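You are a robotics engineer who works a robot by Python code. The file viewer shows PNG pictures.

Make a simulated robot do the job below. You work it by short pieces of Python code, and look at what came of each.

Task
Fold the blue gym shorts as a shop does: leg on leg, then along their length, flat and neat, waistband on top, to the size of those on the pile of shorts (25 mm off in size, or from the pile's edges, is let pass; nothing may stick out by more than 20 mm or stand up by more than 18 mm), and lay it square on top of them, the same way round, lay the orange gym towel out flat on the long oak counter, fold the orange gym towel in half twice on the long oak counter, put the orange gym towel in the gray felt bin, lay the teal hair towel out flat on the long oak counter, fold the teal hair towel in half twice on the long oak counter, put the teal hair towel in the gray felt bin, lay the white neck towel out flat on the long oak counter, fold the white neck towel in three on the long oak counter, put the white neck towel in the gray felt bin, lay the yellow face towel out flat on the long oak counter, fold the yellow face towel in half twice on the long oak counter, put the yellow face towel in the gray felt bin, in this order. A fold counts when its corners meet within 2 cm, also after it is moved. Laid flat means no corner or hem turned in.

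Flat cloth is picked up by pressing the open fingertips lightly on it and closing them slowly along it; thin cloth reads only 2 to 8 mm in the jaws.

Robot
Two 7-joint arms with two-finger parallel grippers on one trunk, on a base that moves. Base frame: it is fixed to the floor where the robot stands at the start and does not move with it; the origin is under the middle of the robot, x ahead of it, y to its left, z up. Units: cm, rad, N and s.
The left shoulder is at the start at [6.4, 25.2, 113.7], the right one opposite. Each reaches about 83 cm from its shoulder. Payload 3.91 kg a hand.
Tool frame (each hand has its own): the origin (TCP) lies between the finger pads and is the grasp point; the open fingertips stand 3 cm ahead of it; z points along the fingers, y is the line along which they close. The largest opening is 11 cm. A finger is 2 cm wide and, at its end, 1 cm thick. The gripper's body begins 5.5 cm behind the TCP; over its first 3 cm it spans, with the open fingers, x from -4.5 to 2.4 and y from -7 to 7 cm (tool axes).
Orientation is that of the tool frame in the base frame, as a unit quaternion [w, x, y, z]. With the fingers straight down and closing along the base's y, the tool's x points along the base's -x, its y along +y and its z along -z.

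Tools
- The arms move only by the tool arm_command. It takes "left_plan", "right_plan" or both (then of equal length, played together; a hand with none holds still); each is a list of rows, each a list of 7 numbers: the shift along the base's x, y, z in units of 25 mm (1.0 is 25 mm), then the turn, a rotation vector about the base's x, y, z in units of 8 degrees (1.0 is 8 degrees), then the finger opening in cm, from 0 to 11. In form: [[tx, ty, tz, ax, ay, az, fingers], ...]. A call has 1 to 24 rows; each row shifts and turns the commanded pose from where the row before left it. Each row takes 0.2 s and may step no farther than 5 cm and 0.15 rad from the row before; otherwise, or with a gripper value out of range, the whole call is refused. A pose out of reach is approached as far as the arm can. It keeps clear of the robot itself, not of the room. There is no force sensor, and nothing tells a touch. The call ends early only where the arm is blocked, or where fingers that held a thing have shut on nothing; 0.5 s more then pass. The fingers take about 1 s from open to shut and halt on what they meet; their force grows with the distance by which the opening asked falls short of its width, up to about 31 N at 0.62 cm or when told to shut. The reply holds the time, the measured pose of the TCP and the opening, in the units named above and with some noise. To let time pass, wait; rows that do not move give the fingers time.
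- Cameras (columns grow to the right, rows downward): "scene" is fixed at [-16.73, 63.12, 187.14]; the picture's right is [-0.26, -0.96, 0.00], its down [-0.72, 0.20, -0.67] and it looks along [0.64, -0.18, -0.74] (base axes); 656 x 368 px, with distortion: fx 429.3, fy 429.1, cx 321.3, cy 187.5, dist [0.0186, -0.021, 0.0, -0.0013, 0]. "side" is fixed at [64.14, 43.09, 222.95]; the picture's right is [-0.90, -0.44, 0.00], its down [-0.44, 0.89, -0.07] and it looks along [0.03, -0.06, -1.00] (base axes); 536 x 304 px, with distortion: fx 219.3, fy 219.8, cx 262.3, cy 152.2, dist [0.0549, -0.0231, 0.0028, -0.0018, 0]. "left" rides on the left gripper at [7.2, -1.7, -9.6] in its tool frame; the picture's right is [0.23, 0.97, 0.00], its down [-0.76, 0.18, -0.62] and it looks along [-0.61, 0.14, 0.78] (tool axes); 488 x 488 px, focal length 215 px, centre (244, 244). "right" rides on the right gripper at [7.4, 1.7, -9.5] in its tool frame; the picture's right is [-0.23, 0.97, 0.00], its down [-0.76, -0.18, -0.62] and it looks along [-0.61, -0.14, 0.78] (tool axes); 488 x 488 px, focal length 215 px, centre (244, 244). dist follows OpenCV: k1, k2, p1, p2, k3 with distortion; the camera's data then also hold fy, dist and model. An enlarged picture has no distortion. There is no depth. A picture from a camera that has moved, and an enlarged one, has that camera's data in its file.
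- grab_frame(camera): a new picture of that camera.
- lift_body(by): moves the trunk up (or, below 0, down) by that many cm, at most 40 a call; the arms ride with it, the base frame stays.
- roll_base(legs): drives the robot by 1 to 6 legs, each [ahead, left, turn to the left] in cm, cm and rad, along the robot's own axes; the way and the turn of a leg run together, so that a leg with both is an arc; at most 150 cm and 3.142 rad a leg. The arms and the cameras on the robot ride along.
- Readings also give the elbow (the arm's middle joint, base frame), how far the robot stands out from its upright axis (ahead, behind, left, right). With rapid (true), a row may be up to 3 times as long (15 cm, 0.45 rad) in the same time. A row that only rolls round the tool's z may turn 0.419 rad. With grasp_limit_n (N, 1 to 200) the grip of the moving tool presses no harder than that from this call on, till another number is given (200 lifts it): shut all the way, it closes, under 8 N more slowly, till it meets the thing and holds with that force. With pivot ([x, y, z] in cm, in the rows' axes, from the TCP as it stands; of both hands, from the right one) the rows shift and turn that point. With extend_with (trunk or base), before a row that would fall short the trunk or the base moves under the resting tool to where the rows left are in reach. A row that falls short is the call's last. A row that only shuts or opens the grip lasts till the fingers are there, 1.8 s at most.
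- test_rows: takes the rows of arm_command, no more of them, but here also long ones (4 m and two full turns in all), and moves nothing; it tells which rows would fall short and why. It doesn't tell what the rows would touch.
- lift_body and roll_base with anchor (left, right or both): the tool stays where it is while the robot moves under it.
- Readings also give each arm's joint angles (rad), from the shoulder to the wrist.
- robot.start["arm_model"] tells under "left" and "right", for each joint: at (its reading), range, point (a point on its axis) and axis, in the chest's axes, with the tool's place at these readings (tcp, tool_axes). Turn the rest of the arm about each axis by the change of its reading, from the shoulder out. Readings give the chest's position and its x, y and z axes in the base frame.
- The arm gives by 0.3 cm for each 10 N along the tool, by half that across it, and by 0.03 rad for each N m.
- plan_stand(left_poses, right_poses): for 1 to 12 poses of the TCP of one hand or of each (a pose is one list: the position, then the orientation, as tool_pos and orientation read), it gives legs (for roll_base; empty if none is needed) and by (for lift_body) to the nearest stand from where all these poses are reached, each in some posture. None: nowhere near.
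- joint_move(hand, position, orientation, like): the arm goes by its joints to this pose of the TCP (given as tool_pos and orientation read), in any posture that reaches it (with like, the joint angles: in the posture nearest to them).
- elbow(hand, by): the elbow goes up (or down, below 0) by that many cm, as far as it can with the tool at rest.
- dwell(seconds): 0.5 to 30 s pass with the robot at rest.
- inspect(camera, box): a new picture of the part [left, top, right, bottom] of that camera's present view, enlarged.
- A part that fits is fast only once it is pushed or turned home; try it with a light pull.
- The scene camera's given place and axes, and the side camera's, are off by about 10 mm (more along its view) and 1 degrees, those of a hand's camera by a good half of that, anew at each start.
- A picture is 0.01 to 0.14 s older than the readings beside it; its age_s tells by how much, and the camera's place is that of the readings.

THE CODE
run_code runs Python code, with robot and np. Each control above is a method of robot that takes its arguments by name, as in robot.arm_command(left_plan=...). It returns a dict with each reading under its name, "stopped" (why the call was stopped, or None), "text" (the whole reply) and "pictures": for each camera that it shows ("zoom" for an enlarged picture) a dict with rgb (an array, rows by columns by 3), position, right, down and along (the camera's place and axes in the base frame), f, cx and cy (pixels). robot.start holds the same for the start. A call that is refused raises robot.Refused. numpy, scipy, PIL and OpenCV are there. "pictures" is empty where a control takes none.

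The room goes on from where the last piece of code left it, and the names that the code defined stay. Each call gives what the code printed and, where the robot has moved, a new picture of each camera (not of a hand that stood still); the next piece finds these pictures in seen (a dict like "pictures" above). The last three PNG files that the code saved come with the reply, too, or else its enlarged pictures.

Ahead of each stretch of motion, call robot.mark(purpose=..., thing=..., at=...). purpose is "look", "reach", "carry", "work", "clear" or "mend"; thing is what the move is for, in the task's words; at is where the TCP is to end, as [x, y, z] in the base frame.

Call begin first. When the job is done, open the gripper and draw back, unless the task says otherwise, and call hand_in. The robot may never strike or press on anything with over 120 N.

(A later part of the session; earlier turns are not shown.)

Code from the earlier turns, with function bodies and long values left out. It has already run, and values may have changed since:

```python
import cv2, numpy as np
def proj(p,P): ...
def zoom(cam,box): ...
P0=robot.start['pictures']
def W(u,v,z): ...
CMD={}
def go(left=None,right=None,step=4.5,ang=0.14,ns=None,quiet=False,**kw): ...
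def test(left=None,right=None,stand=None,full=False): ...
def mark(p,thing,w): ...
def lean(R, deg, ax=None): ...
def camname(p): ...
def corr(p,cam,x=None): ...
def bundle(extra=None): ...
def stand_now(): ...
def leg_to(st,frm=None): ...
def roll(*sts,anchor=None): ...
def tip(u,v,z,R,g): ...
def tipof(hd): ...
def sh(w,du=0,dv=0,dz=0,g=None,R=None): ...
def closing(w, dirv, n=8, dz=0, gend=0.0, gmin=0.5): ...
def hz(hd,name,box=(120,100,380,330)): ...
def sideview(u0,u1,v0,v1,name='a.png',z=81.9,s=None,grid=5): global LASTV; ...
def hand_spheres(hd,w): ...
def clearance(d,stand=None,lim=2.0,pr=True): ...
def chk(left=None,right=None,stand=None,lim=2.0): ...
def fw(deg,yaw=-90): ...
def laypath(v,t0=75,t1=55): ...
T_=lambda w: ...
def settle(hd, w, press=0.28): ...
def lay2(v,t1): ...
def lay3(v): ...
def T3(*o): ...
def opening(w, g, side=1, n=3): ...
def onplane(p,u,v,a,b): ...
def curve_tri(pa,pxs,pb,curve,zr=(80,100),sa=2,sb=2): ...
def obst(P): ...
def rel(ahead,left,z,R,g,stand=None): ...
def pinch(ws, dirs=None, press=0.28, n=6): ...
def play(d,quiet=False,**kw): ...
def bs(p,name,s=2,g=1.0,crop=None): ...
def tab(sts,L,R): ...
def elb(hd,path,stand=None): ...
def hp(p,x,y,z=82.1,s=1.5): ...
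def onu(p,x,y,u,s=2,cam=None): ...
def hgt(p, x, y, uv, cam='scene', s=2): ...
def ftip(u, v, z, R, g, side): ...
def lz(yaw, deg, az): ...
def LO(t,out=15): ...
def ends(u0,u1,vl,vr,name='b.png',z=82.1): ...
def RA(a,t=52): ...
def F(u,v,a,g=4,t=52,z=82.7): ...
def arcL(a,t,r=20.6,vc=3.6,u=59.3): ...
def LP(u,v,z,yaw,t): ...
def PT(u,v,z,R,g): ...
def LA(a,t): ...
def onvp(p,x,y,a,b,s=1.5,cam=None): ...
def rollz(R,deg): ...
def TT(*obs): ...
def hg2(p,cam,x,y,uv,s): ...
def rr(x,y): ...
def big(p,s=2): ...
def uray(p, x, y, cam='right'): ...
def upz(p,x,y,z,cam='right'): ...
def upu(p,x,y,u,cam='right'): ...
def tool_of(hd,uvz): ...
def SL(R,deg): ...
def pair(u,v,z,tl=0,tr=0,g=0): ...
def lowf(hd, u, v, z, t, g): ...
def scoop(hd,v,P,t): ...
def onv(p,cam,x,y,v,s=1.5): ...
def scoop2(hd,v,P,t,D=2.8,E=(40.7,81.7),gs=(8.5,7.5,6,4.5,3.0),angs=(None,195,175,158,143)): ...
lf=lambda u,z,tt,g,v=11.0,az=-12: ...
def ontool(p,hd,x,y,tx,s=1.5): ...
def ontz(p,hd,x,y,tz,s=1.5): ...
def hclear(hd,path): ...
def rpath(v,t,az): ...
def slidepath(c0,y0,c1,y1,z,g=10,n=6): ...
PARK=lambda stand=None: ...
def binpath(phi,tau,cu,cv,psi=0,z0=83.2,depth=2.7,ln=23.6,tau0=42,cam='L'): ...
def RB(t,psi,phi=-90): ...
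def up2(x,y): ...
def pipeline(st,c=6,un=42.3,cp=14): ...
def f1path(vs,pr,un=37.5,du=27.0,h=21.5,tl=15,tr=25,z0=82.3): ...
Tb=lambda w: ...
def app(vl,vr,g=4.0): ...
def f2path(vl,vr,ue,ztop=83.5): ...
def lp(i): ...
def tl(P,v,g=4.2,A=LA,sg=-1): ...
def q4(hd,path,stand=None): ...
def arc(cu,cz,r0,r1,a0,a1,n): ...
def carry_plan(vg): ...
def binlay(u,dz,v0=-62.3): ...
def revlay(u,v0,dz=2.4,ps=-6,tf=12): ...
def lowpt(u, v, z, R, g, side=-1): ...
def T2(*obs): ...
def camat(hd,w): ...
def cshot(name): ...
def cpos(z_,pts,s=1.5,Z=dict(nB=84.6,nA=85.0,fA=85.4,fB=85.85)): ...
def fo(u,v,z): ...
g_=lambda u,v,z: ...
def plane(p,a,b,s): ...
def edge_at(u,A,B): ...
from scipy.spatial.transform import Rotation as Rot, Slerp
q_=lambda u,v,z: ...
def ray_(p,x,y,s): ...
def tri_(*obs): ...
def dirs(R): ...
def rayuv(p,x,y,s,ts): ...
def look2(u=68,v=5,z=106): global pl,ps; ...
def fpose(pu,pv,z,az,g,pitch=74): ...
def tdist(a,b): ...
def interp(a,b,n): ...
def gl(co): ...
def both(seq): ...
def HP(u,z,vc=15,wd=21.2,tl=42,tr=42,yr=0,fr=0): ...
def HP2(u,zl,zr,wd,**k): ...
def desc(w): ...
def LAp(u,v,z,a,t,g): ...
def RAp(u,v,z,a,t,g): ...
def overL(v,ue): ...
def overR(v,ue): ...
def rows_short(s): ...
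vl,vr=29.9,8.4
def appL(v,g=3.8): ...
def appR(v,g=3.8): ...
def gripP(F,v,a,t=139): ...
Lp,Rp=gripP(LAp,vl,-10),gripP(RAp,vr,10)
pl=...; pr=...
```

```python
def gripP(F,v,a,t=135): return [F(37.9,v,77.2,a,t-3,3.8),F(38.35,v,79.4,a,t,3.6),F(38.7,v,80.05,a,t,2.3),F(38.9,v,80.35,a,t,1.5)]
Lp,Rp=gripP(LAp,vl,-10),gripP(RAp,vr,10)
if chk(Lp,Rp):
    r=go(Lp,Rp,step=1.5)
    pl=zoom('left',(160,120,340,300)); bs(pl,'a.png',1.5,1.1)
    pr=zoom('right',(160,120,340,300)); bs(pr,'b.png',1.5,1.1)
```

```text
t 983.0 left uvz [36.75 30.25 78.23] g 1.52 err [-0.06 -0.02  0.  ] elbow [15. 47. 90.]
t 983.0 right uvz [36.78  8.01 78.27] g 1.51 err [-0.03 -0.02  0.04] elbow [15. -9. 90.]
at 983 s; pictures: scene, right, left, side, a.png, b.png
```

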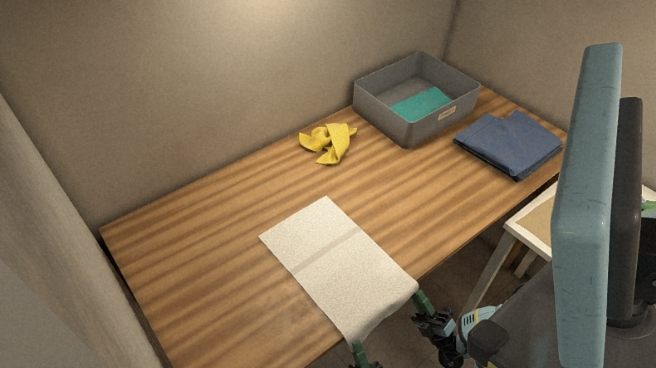

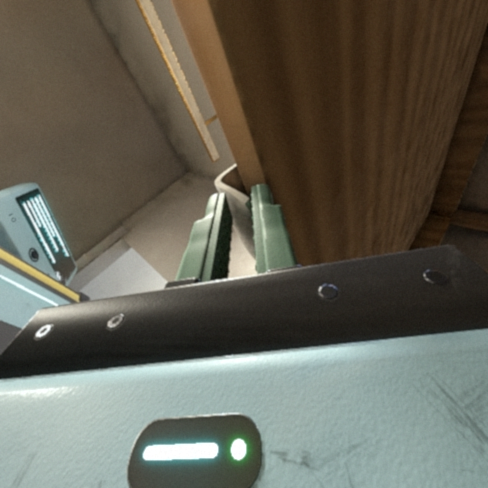

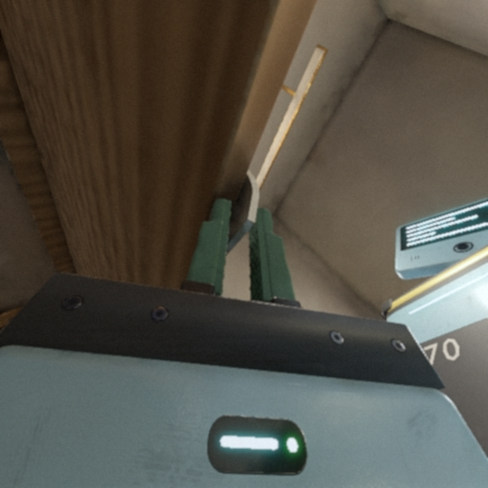

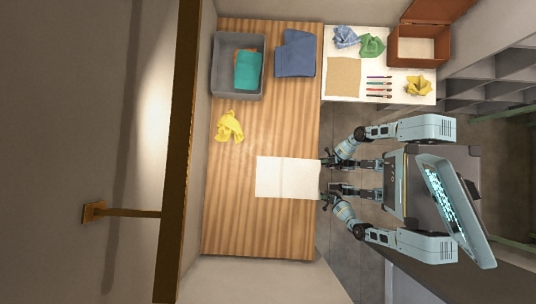

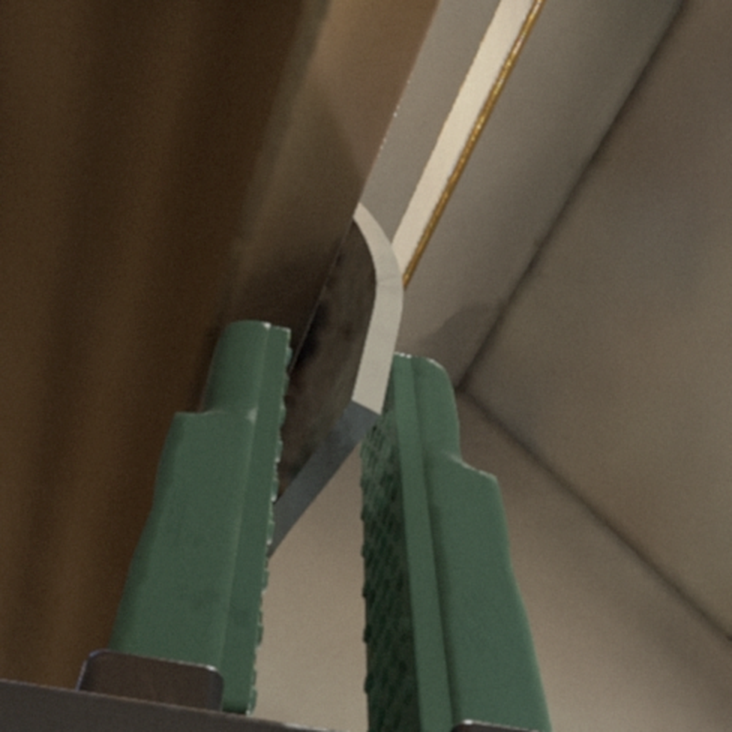

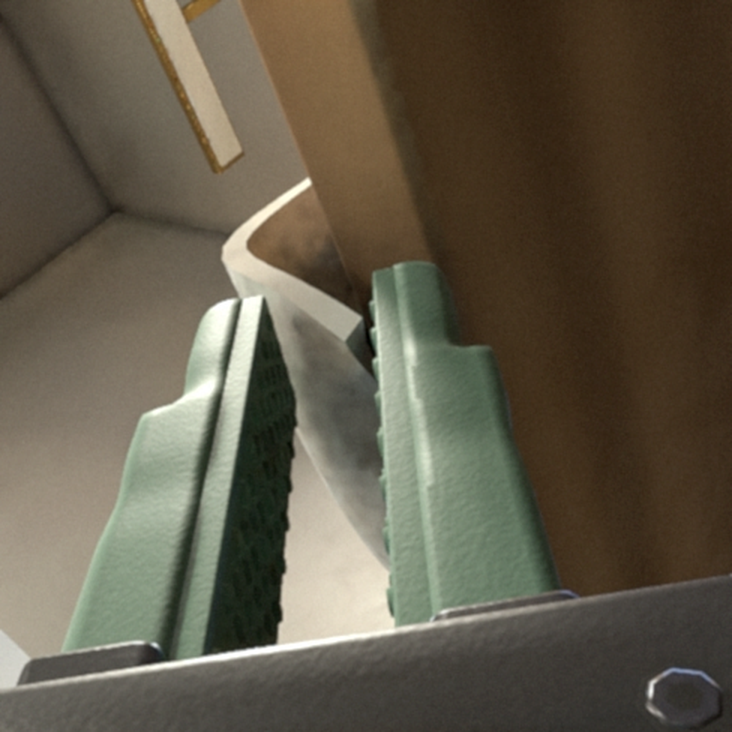

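```python
for hd,p_,px,vv in [('left',pl,(367,407),31.95),('right',pr,(352,330),6.4)]:
    X=onv(p_,hd,*px,vv,1.5); print(hd,np.round(X,2),tool_of(hd,X))
for px in [(240,255),(310,185)]:
    X=onv(pr,'right',*px,6.4,1.5); print(np.round(X,2),tool_of('right',X))
for px in [(385,280),(357,210)]:
    X=onv(pl,'left',*px,31.95,1.5); print(np.round(X,2),tool_of('left',X))
c=proj(P0['scene'],W(39,19,80))
ps=zoom('scene',(int(c[0]-50),int(c[1]-45),int(c[0]+50),min(368,int(c[1]+45)))); bs(ps,'a.png',1.6,0.9)
```

```text
left [37. 32. 78.] [ 1.7 -0.1 -0.2]
right [37.8  6.4 78.1] [1.8 0.6 0.4]
[38.6  6.4 81.2] [ 1.9 -1.1  3.1]
[40.4  6.4 81.4] [2.2 0.1 4.5]
[39.1 32.  80.4] [2.1 0.2 2.9]
[40.8 32.  81.4] [ 2.4 -0.3  4.8]
at 983 s; pictures: a.png
```

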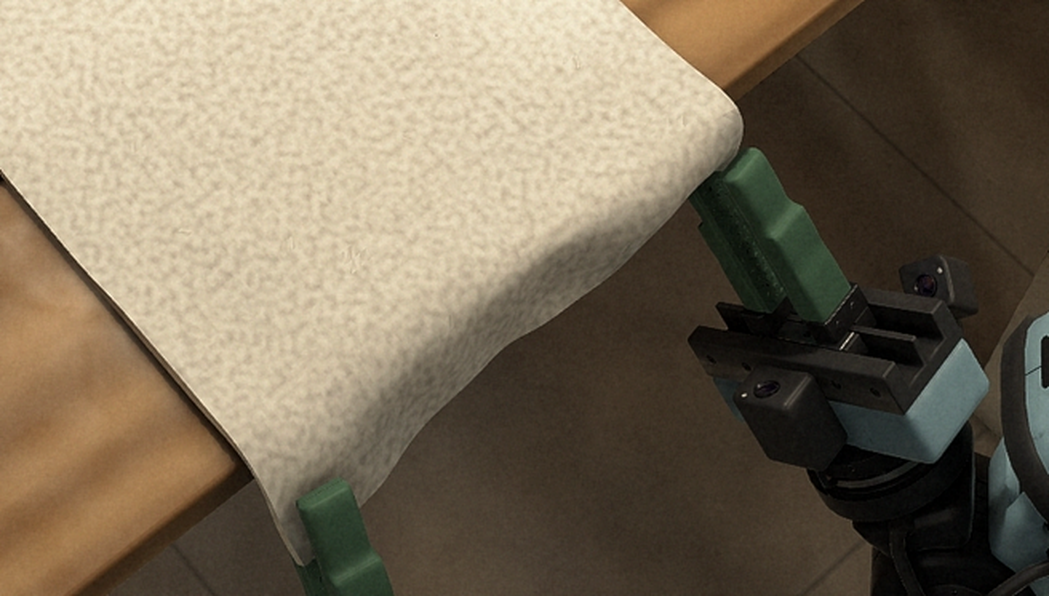

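```python
Rp=[RAp(37.9,vr,79.7,10,135,1.8),RAp(37.2,vr,79.4,10,133,1.8),RAp(38.0,vr,80.15,10,133,1.8),RAp(38.7,vr,80.8,10,133,1.8)]
if chk(None,Rp):
    r=go(None,Rp,step=0.8)
    pr=zoom('right',(160,120,340,300)); bs(pr,'b.png',1.5,1.1)
    ps=zoom('scene',(int(c[0]-50),int(c[1]-45),int(c[0]+50),min(368,int(c[1]+45)))); bs(ps,'a.png',1.6,0.9)
```

```text
t 984.9 right uvz [36.52  8.1  78.81] g 1.81 err [-0.02  0.08  0.06] elbow [ 14. -11.  90.]
at 985 s; pictures: scene, right, side, b.png, a.png
```

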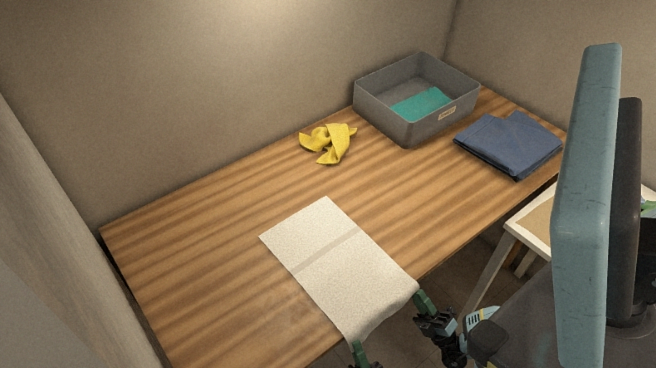

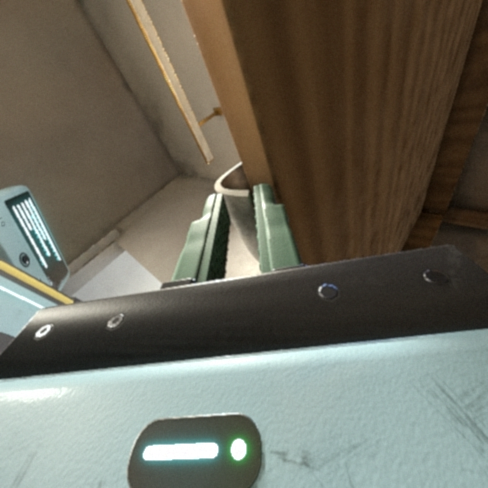

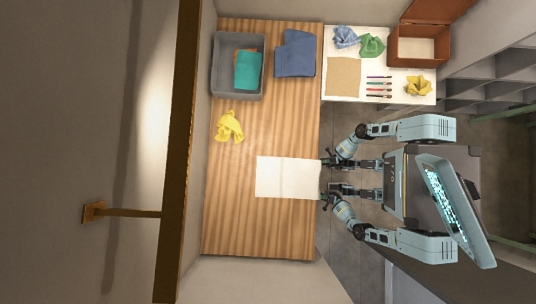

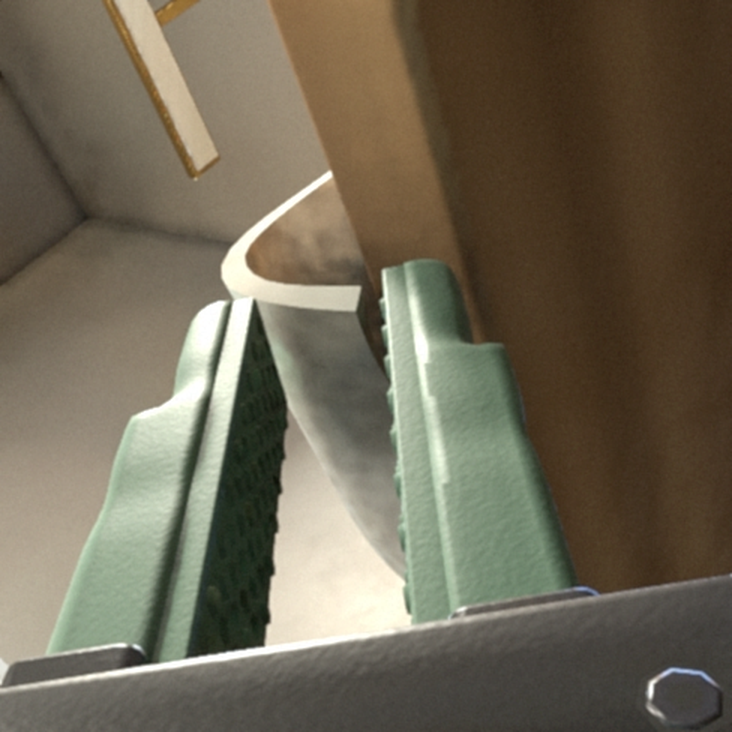

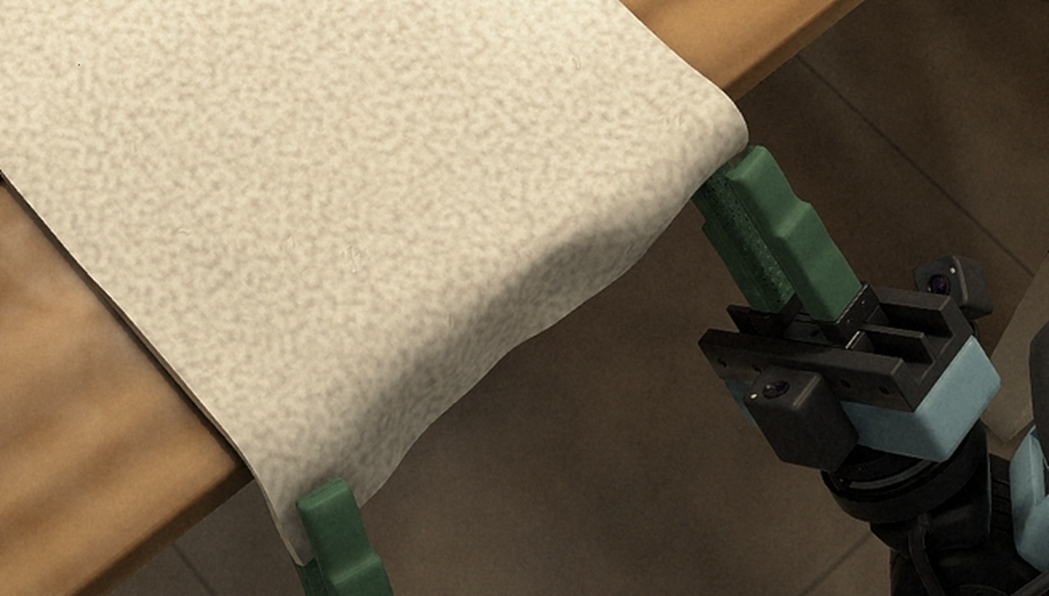

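```python
Rp=[RAp(38.1,vr,79.6,10,134,3.0),RAp(38.3,vr,79.4,10,135,4.4),RAp(38.3,vr,79.4,10,135,4.4),RAp(38.75,vr,79.85,10,135,4.4)]
if chk(None,Rp):
    r=go(None,Rp,step=0.8)
    pr=zoom('right',(160,120,340,300)); bs(pr,'a.png',1.5,1.1)
    r=go(None,[RAp(38.75,vr,79.85,10,135,3.2),RAp(38.7,vr,79.9,10,135,2.0),RAp(38.65,vr,79.95,10,135,1.3)])
    pr2=zoom('right',(160,120,340,300)); bs(pr2,'b.png',1.5,1.1)
```

```text
t 986.3 right uvz [36.67  8.12 77.82] g 4.42 err [0.01 0.09 0.09] elbow [15. -9. 90.]
t 988.3 right uvz [36.56  8.11 77.88] g 1.31 err [-0.    0.08  0.05] elbow [15. -9. 90.]
at 988 s; pictures: scene, right, side, a.png, b.png
```

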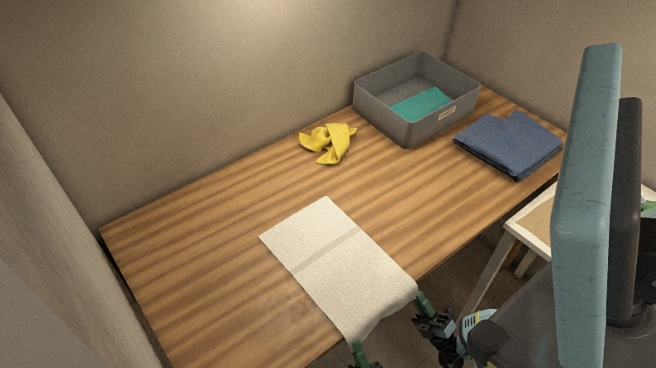

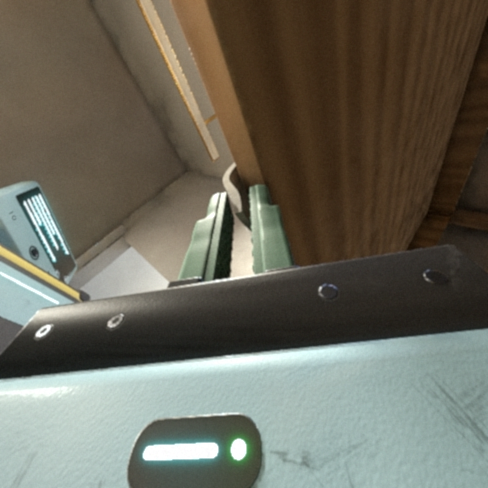

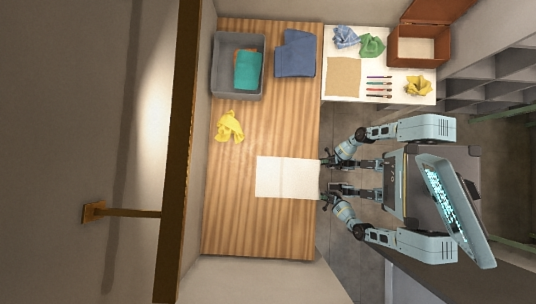

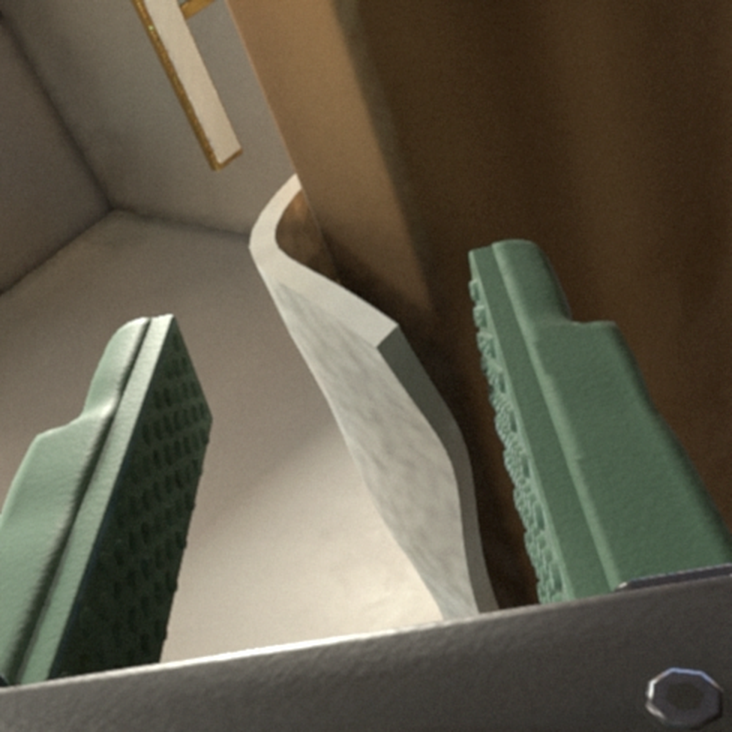

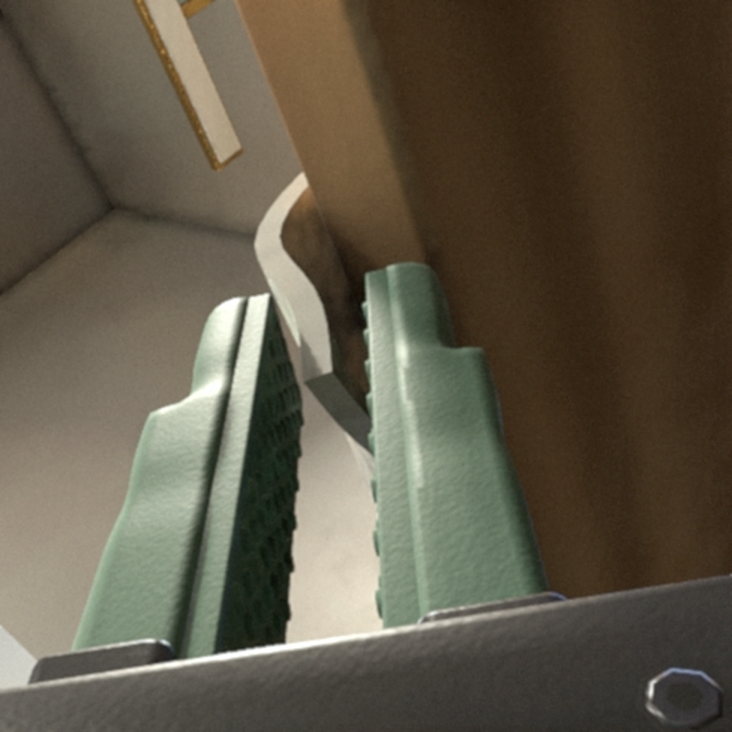

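```python
gl_,gr_=CMD['left'],CMD['right']
r=go([sh(gl_,g=0.6),sh(gl_,g=0)],[sh(gr_,g=0.6),sh(gr_,g=0)])
RgL,RgR=LA(-10,135),RA(10,135)
print(desc(PT(0,0,0,lean(RgL,-135),0)),desc(PT(0,0,0,lean(RgR,-135),0)))
def ov(u,z,t,f=1.0,dvl=0,dvr=0,dur=0):
    A=Slerp([0,1],Rot.from_matrix([LA(0,t),lean(RgL,t-135)]))(f).as_matrix(); B=Slerp([0,1],Rot.from_matrix([RA(0,t),lean(RgR,t-135)]))(f).as_matrix()
    return PT(u,vl+dvl,z,A,0),PT(u+dur,vr+dvr,z,B,0)
seq=[ov(38.5,82.2,100),ov(40,85,65),ov(44,88.8,35),ov(50,90,8),ov(55,88.3,-8),ov(58,85.8,-16),ov(59.6,83.7,-20)]
Lp,Rp=both(seq); print(test(Lp,Rp)); print(chk(Lp,Rp))
pl=zoom('left',(160,120,340,300)); bs(pl,'a.png',1.5,1.1)
pr=zoom('right',(160,120,340,300)); bs(pr,'b.png',1.5,1.1)
```

```text
t 989.7 left uvz [36.75 30.25 78.24] g 0.30 err [-0.06 -0.02  0.01] elbow [15. 47. 90.]
t 989.7 right uvz [36.57  8.12 77.9 ] g 0.29 err [0.01 0.09 0.07] elbow [15. -9. 90.]
([0.0, 0.0, 0.0], 1, [-0.12, 0.98, -0.12], 0.0) ([0.0, 0.0, 0.0], 1, [-0.12, -0.98, -0.12], 0.0)
left hand would fall short: row 7 (row 7: the arm is stretched; short by 1.3 cm and 0.035 rad; the last pose is in reach with the trunk moved by -15.0 cm; with extend_wit | right hand would fall short: row 7 (row 7: the arm is stretched; short by 1.7 cm and 0.035 rad; the last pose is in reach with the trunk moved by -5.0 cm; with extend_wit
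REACH left hand would fall short: row 7 (row 7: the arm is stretched; short by 1.3 cm and 0.035 rad; the last pose is in reach with the trunk moved by -15.0 cm; with extend_wit | right hand would fall short: row 7 (row 7: the arm is stretched; short by 1.7 cm and 0.035 rad; the last pose is in reach with the trunk moved by -5.0 cm; with extend_wit
False
at 990 s; pictures: scene, right, left, side, a.png, b.png
```

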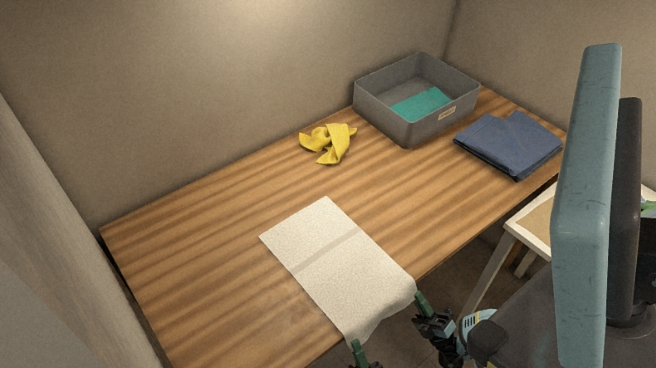

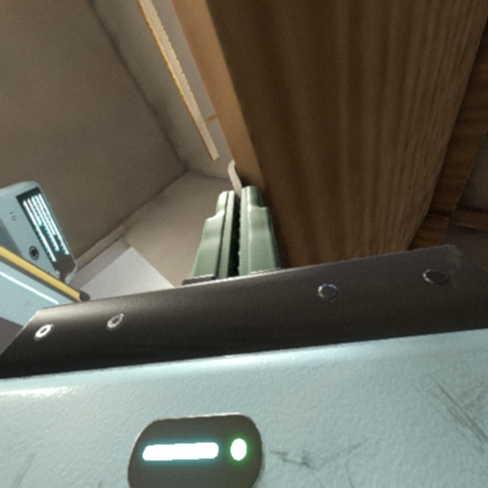

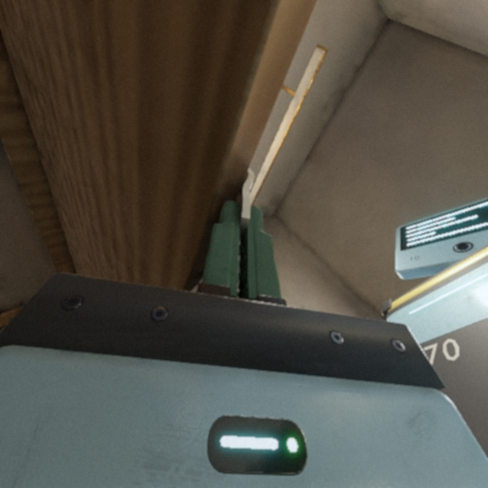

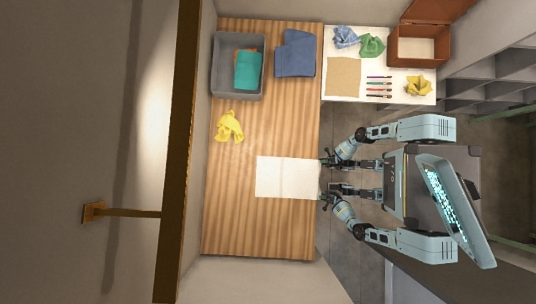

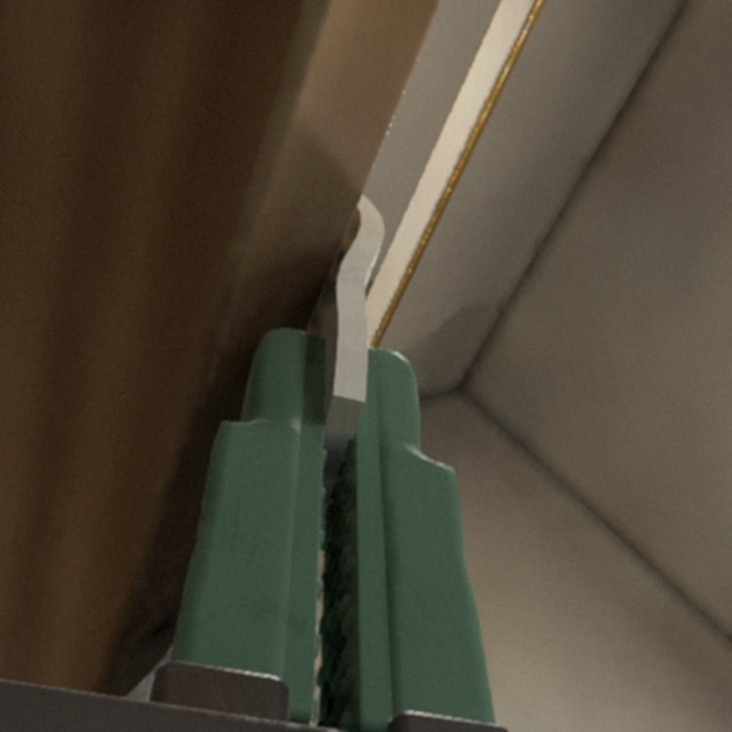

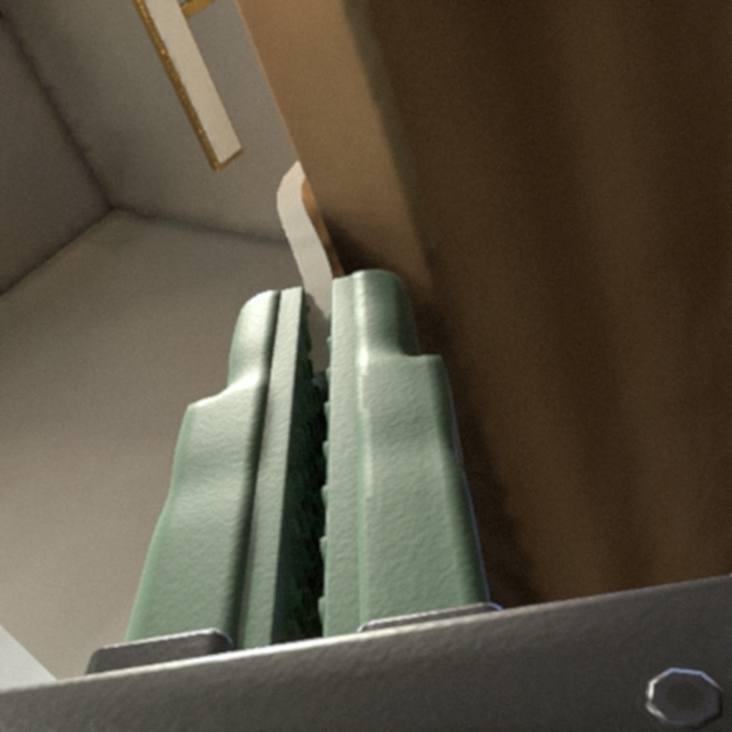

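```python
for tx in (0.5,0.8,1.1): print('R',tx,ontool(pr,'right',319,372,tx,1.5), ontool(corr(pr,'right'),'right',319,372,tx,1.5))
for tx in (1.2,1.6,2.0): print('L',tx,ontool(pl,'left',348,399,tx,1.5), ontool(corr(pl,'left'),'left',348,399,tx,1.5))
print('tipR',ontool(corr(pr,'right'),'right',333,277,1.0,1.5),'tipL',ontool(corr(pl,'left'),'left',372,348,1.0,1.5))
sideview(32,48,0,38,'a.png',z=80,s=26)
ps=zoom('scene',(int(c[0]-50),int(c[1]-45),int(c[0]+50),min(368,int(c[1]+45)))); bs(ps,'b.png',1.6,0.9)
```

```text
R 0.5 [ 0.5  -0.14  1.87] [ 0.5  -0.06  0.96]
R 0.8 [ 0.8  -0.05  1.33] [0.8  0.03 0.4 ]
R 1.1 [1.1  0.03 0.78] [ 1.1   0.12 -0.16]
L 1.2 [ 1.2  -0.25  0.68] [ 1.2  -0.21  0.68]
L 1.6 [ 1.6  -0.35  0.01] [ 1.6  -0.3   0.02]
L 2.0 [ 2.   -0.44 -0.66] [ 2.   -0.4  -0.65]
tipR [1.   0.25 2.61] tipL [1.   0.24 2.74]
at 990 s; pictures: a.png, b.png
```

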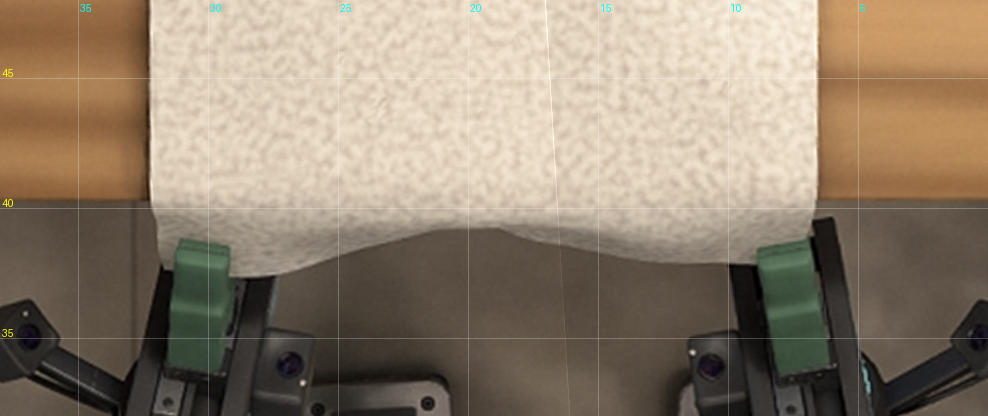

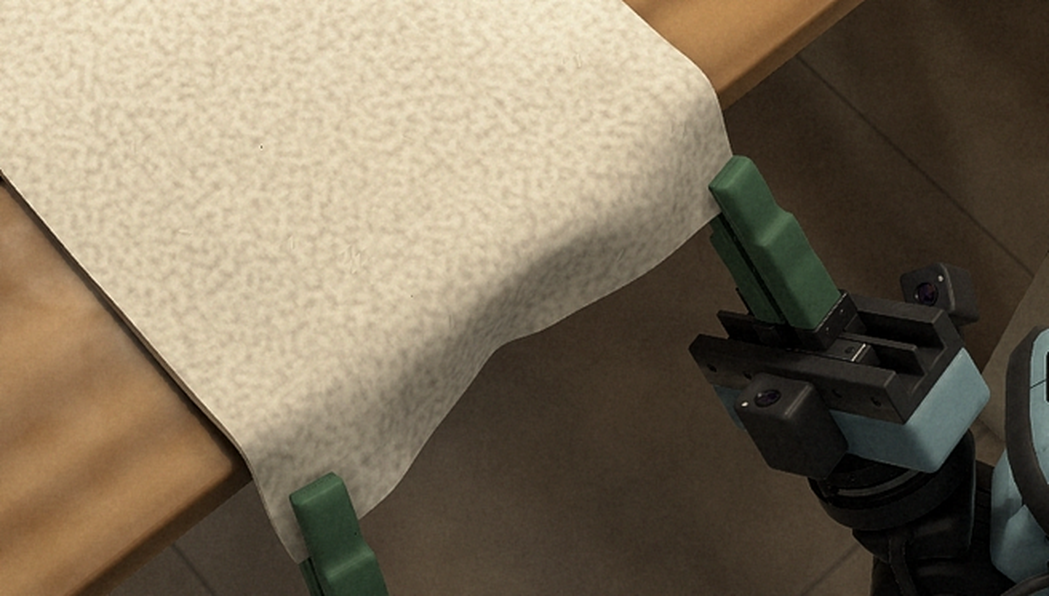

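```python
seq=[ov(38.4,82.2,100),ov(40,85,65),ov(44,88.8,35),ov(50,90,10,dvl=0.15,dvr=-0.1),ov(55,88.2,-2,dvl=0.2,dvr=-0.15,dur=0.2),ov(57.6,85.6,-7,dvl=0.25,dvr=-0.2,dur=0.4),ov(58.8,84.0,-8,dvl=0.25,dvr=-0.2,dur=0.5)]
fin=ov(59.9,83.4,-8,dvl=0.25,dvr=-0.2,dur=0.55)
Lp,Rp=both(seq); print(test(Lp+[fin[0]],Rp+[fin[1]]))
if chk(Lp,Rp):
    mark('work','white neck towel',fin[0])
    r=go(Lp,Rp,step=2.5)
    sideview(40,84,-2,40,'c.png',z=82.3,s=20)
    pl=zoom('left',(60,60,400,340)); bs(pl,'a.png',1.7,0.8)
    pr=zoom('right',(80,60,420,340)); bs(pr,'b.png',1.7,0.7)
```

```text
every row is in reach
t 995.1 left uvz [59.07 30.52 87.11] g 0.29 err [-0.12  0.    0.16] elbow [ 34.  47. 107.]
t 995.1 right uvz [59.73  7.86 87.16] g 0.28 err [0.04 0.03 0.21] elbow [ 34.  -7. 107.]
at 995 s; pictures: scene, right, left, side, c.png, a.png, b.png
```

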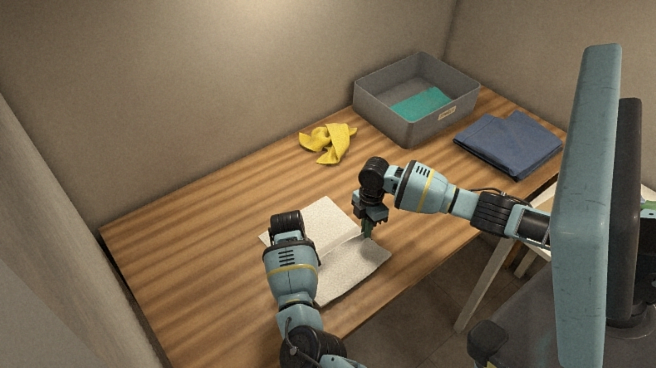

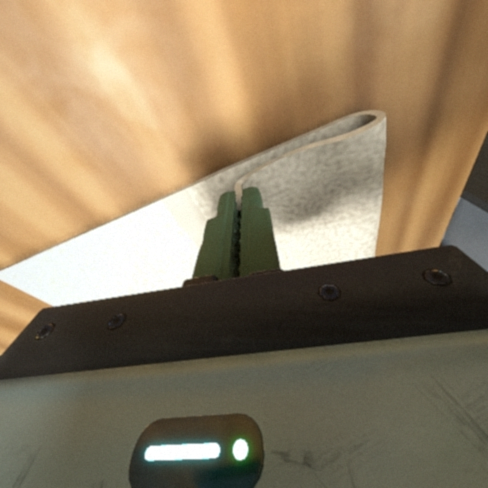

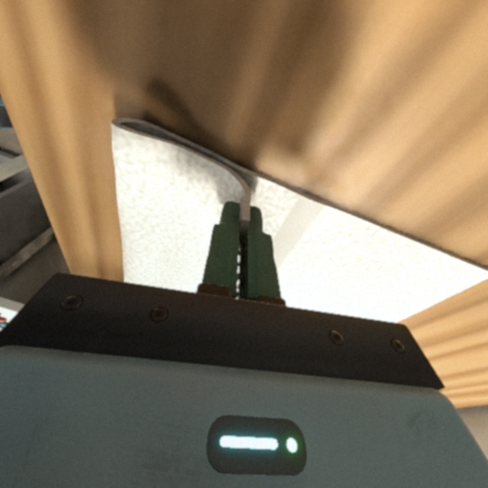

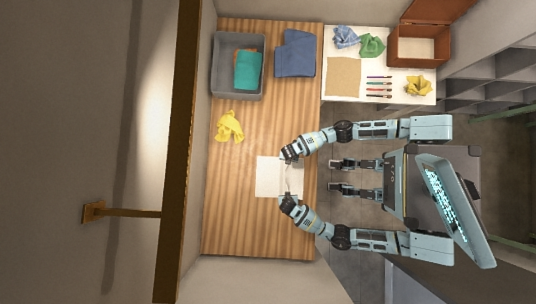

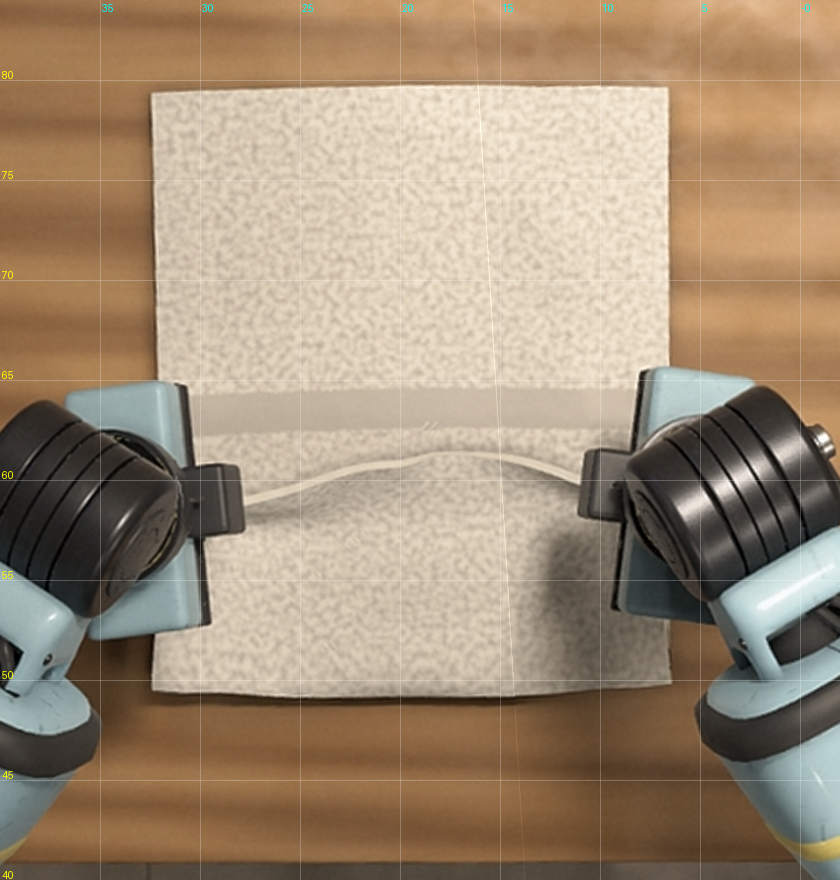

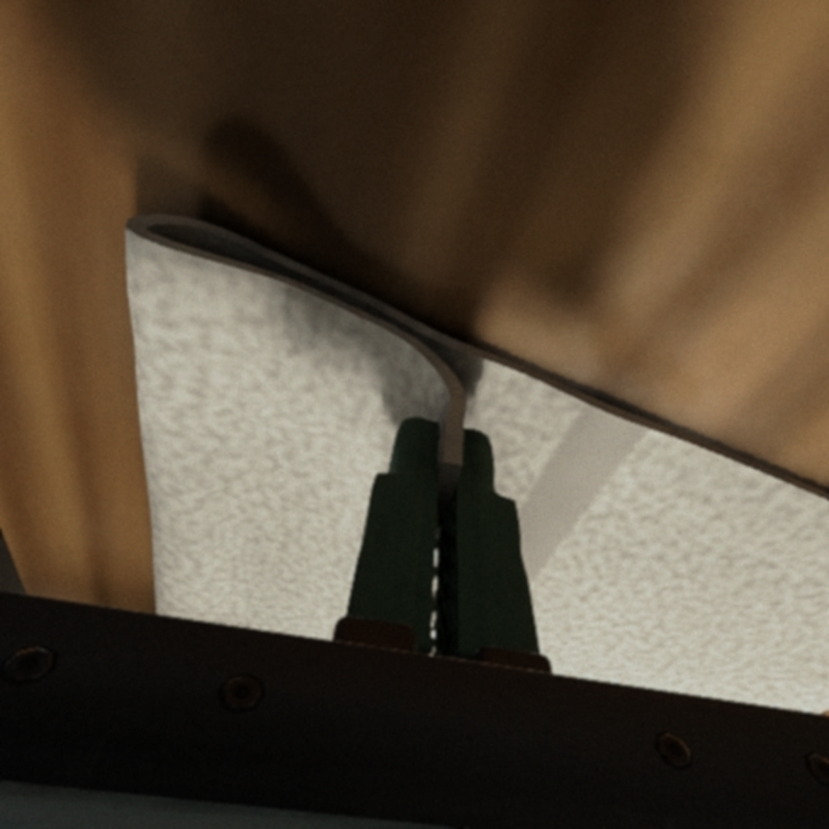

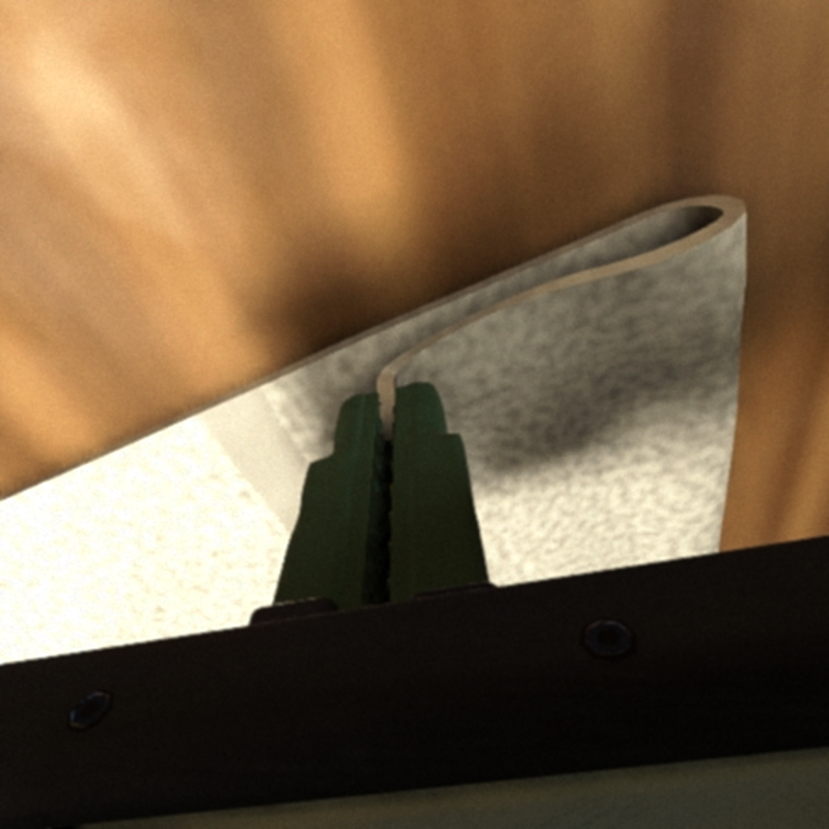

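```python
print(hp(corr(pr,'right'),300,362,82.05,1.7),hp(corr(pr,'right'),500,305,82.8,1.7),hp(corr(pl,'left'),500,355,82.05,1.7),hp(corr(pl,'left'),350,310,82.6,1.7))
a,b=ov(60.15,83.35,-8,dvl=0.3,dvr=-0.55,dur=0.25)
oa=opening(a,5.0,-1,3); ob=opening(b,5.0,1,3)
print([desc(w)[0] for w in oa],[desc(w)[0] for w in ob])
Lp=[a]+oa; Rp=[b]+ob
if chk(Lp,Rp):
    r=go(Lp,Rp,step=1.0)
    pl=zoom('left',(60,60,400,340)); bs(pl,'a.png',1.7,0.8)
    pr=zoom('right',(80,60,420,340)); bs(pr,'b.png',1.7,0.7)
    sideview(40,84,-2,40,'c.png',z=82.3,s=20)
```

```text
[61.02486416  6.09887831] [55.71202461  6.51997862] [59.20522292 32.30204641] [54.96258082 32.04517765]
[[60.6, 30.3, 83.3], [61.4, 30.4, 83.2], [62.3, 30.5, 83.0]] [[60.9, 7.8, 83.3], [61.7, 7.7, 83.2], [62.5, 7.6, 83.0]]
REACH right hand would fall short: row 4 (row 4: the arm is stretched; short by 0.5 cm and 0.0 rad; the last pose is in reach with the trunk moved by -10.0 cm; with extend_with
at 995 s; pictures: scene, side
```

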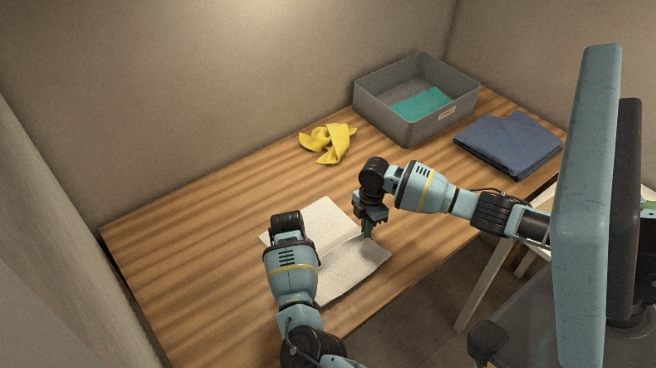

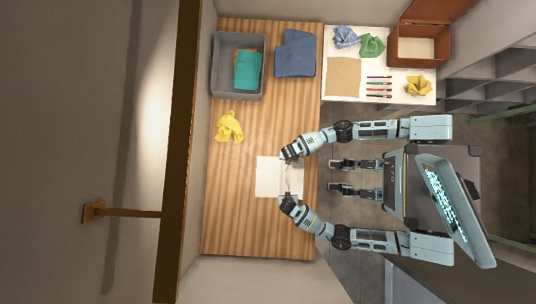

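```python
a,b=ov(60.0,83.35,-1,dvl=0.3,dvr=-0.55,dur=0.25)
oa=opening(a,4.8,-1,3); ob=opening(b,4.8,1,3)
Lp=[a]+oa; Rp=[b]+ob
if chk(Lp,Rp):
    r=go(Lp,Rp,step=1.0)
    pl=zoom('left',(60,60,400,340)); bs(pl,'a.png',1.7,0.8)
    pr=zoom('right',(80,60,420,340)); bs(pr,'b.png',1.7,0.7)
    sideview(40,84,-2,40,'c.png',z=82.3,s=20)
```

```text
t 996.5 left uvz [62.   30.88 86.32] g 4.80 err [-0.06  0.06  0.04] elbow [ 34.  46. 107.]
t 996.5 right uvz [62.44  7.28 86.41] g 4.78 err [0.13 0.05 0.13] elbow [ 34.  -7. 107.]
at 997 s; pictures: scene, right, left, side, a.png, b.png, c.png
```

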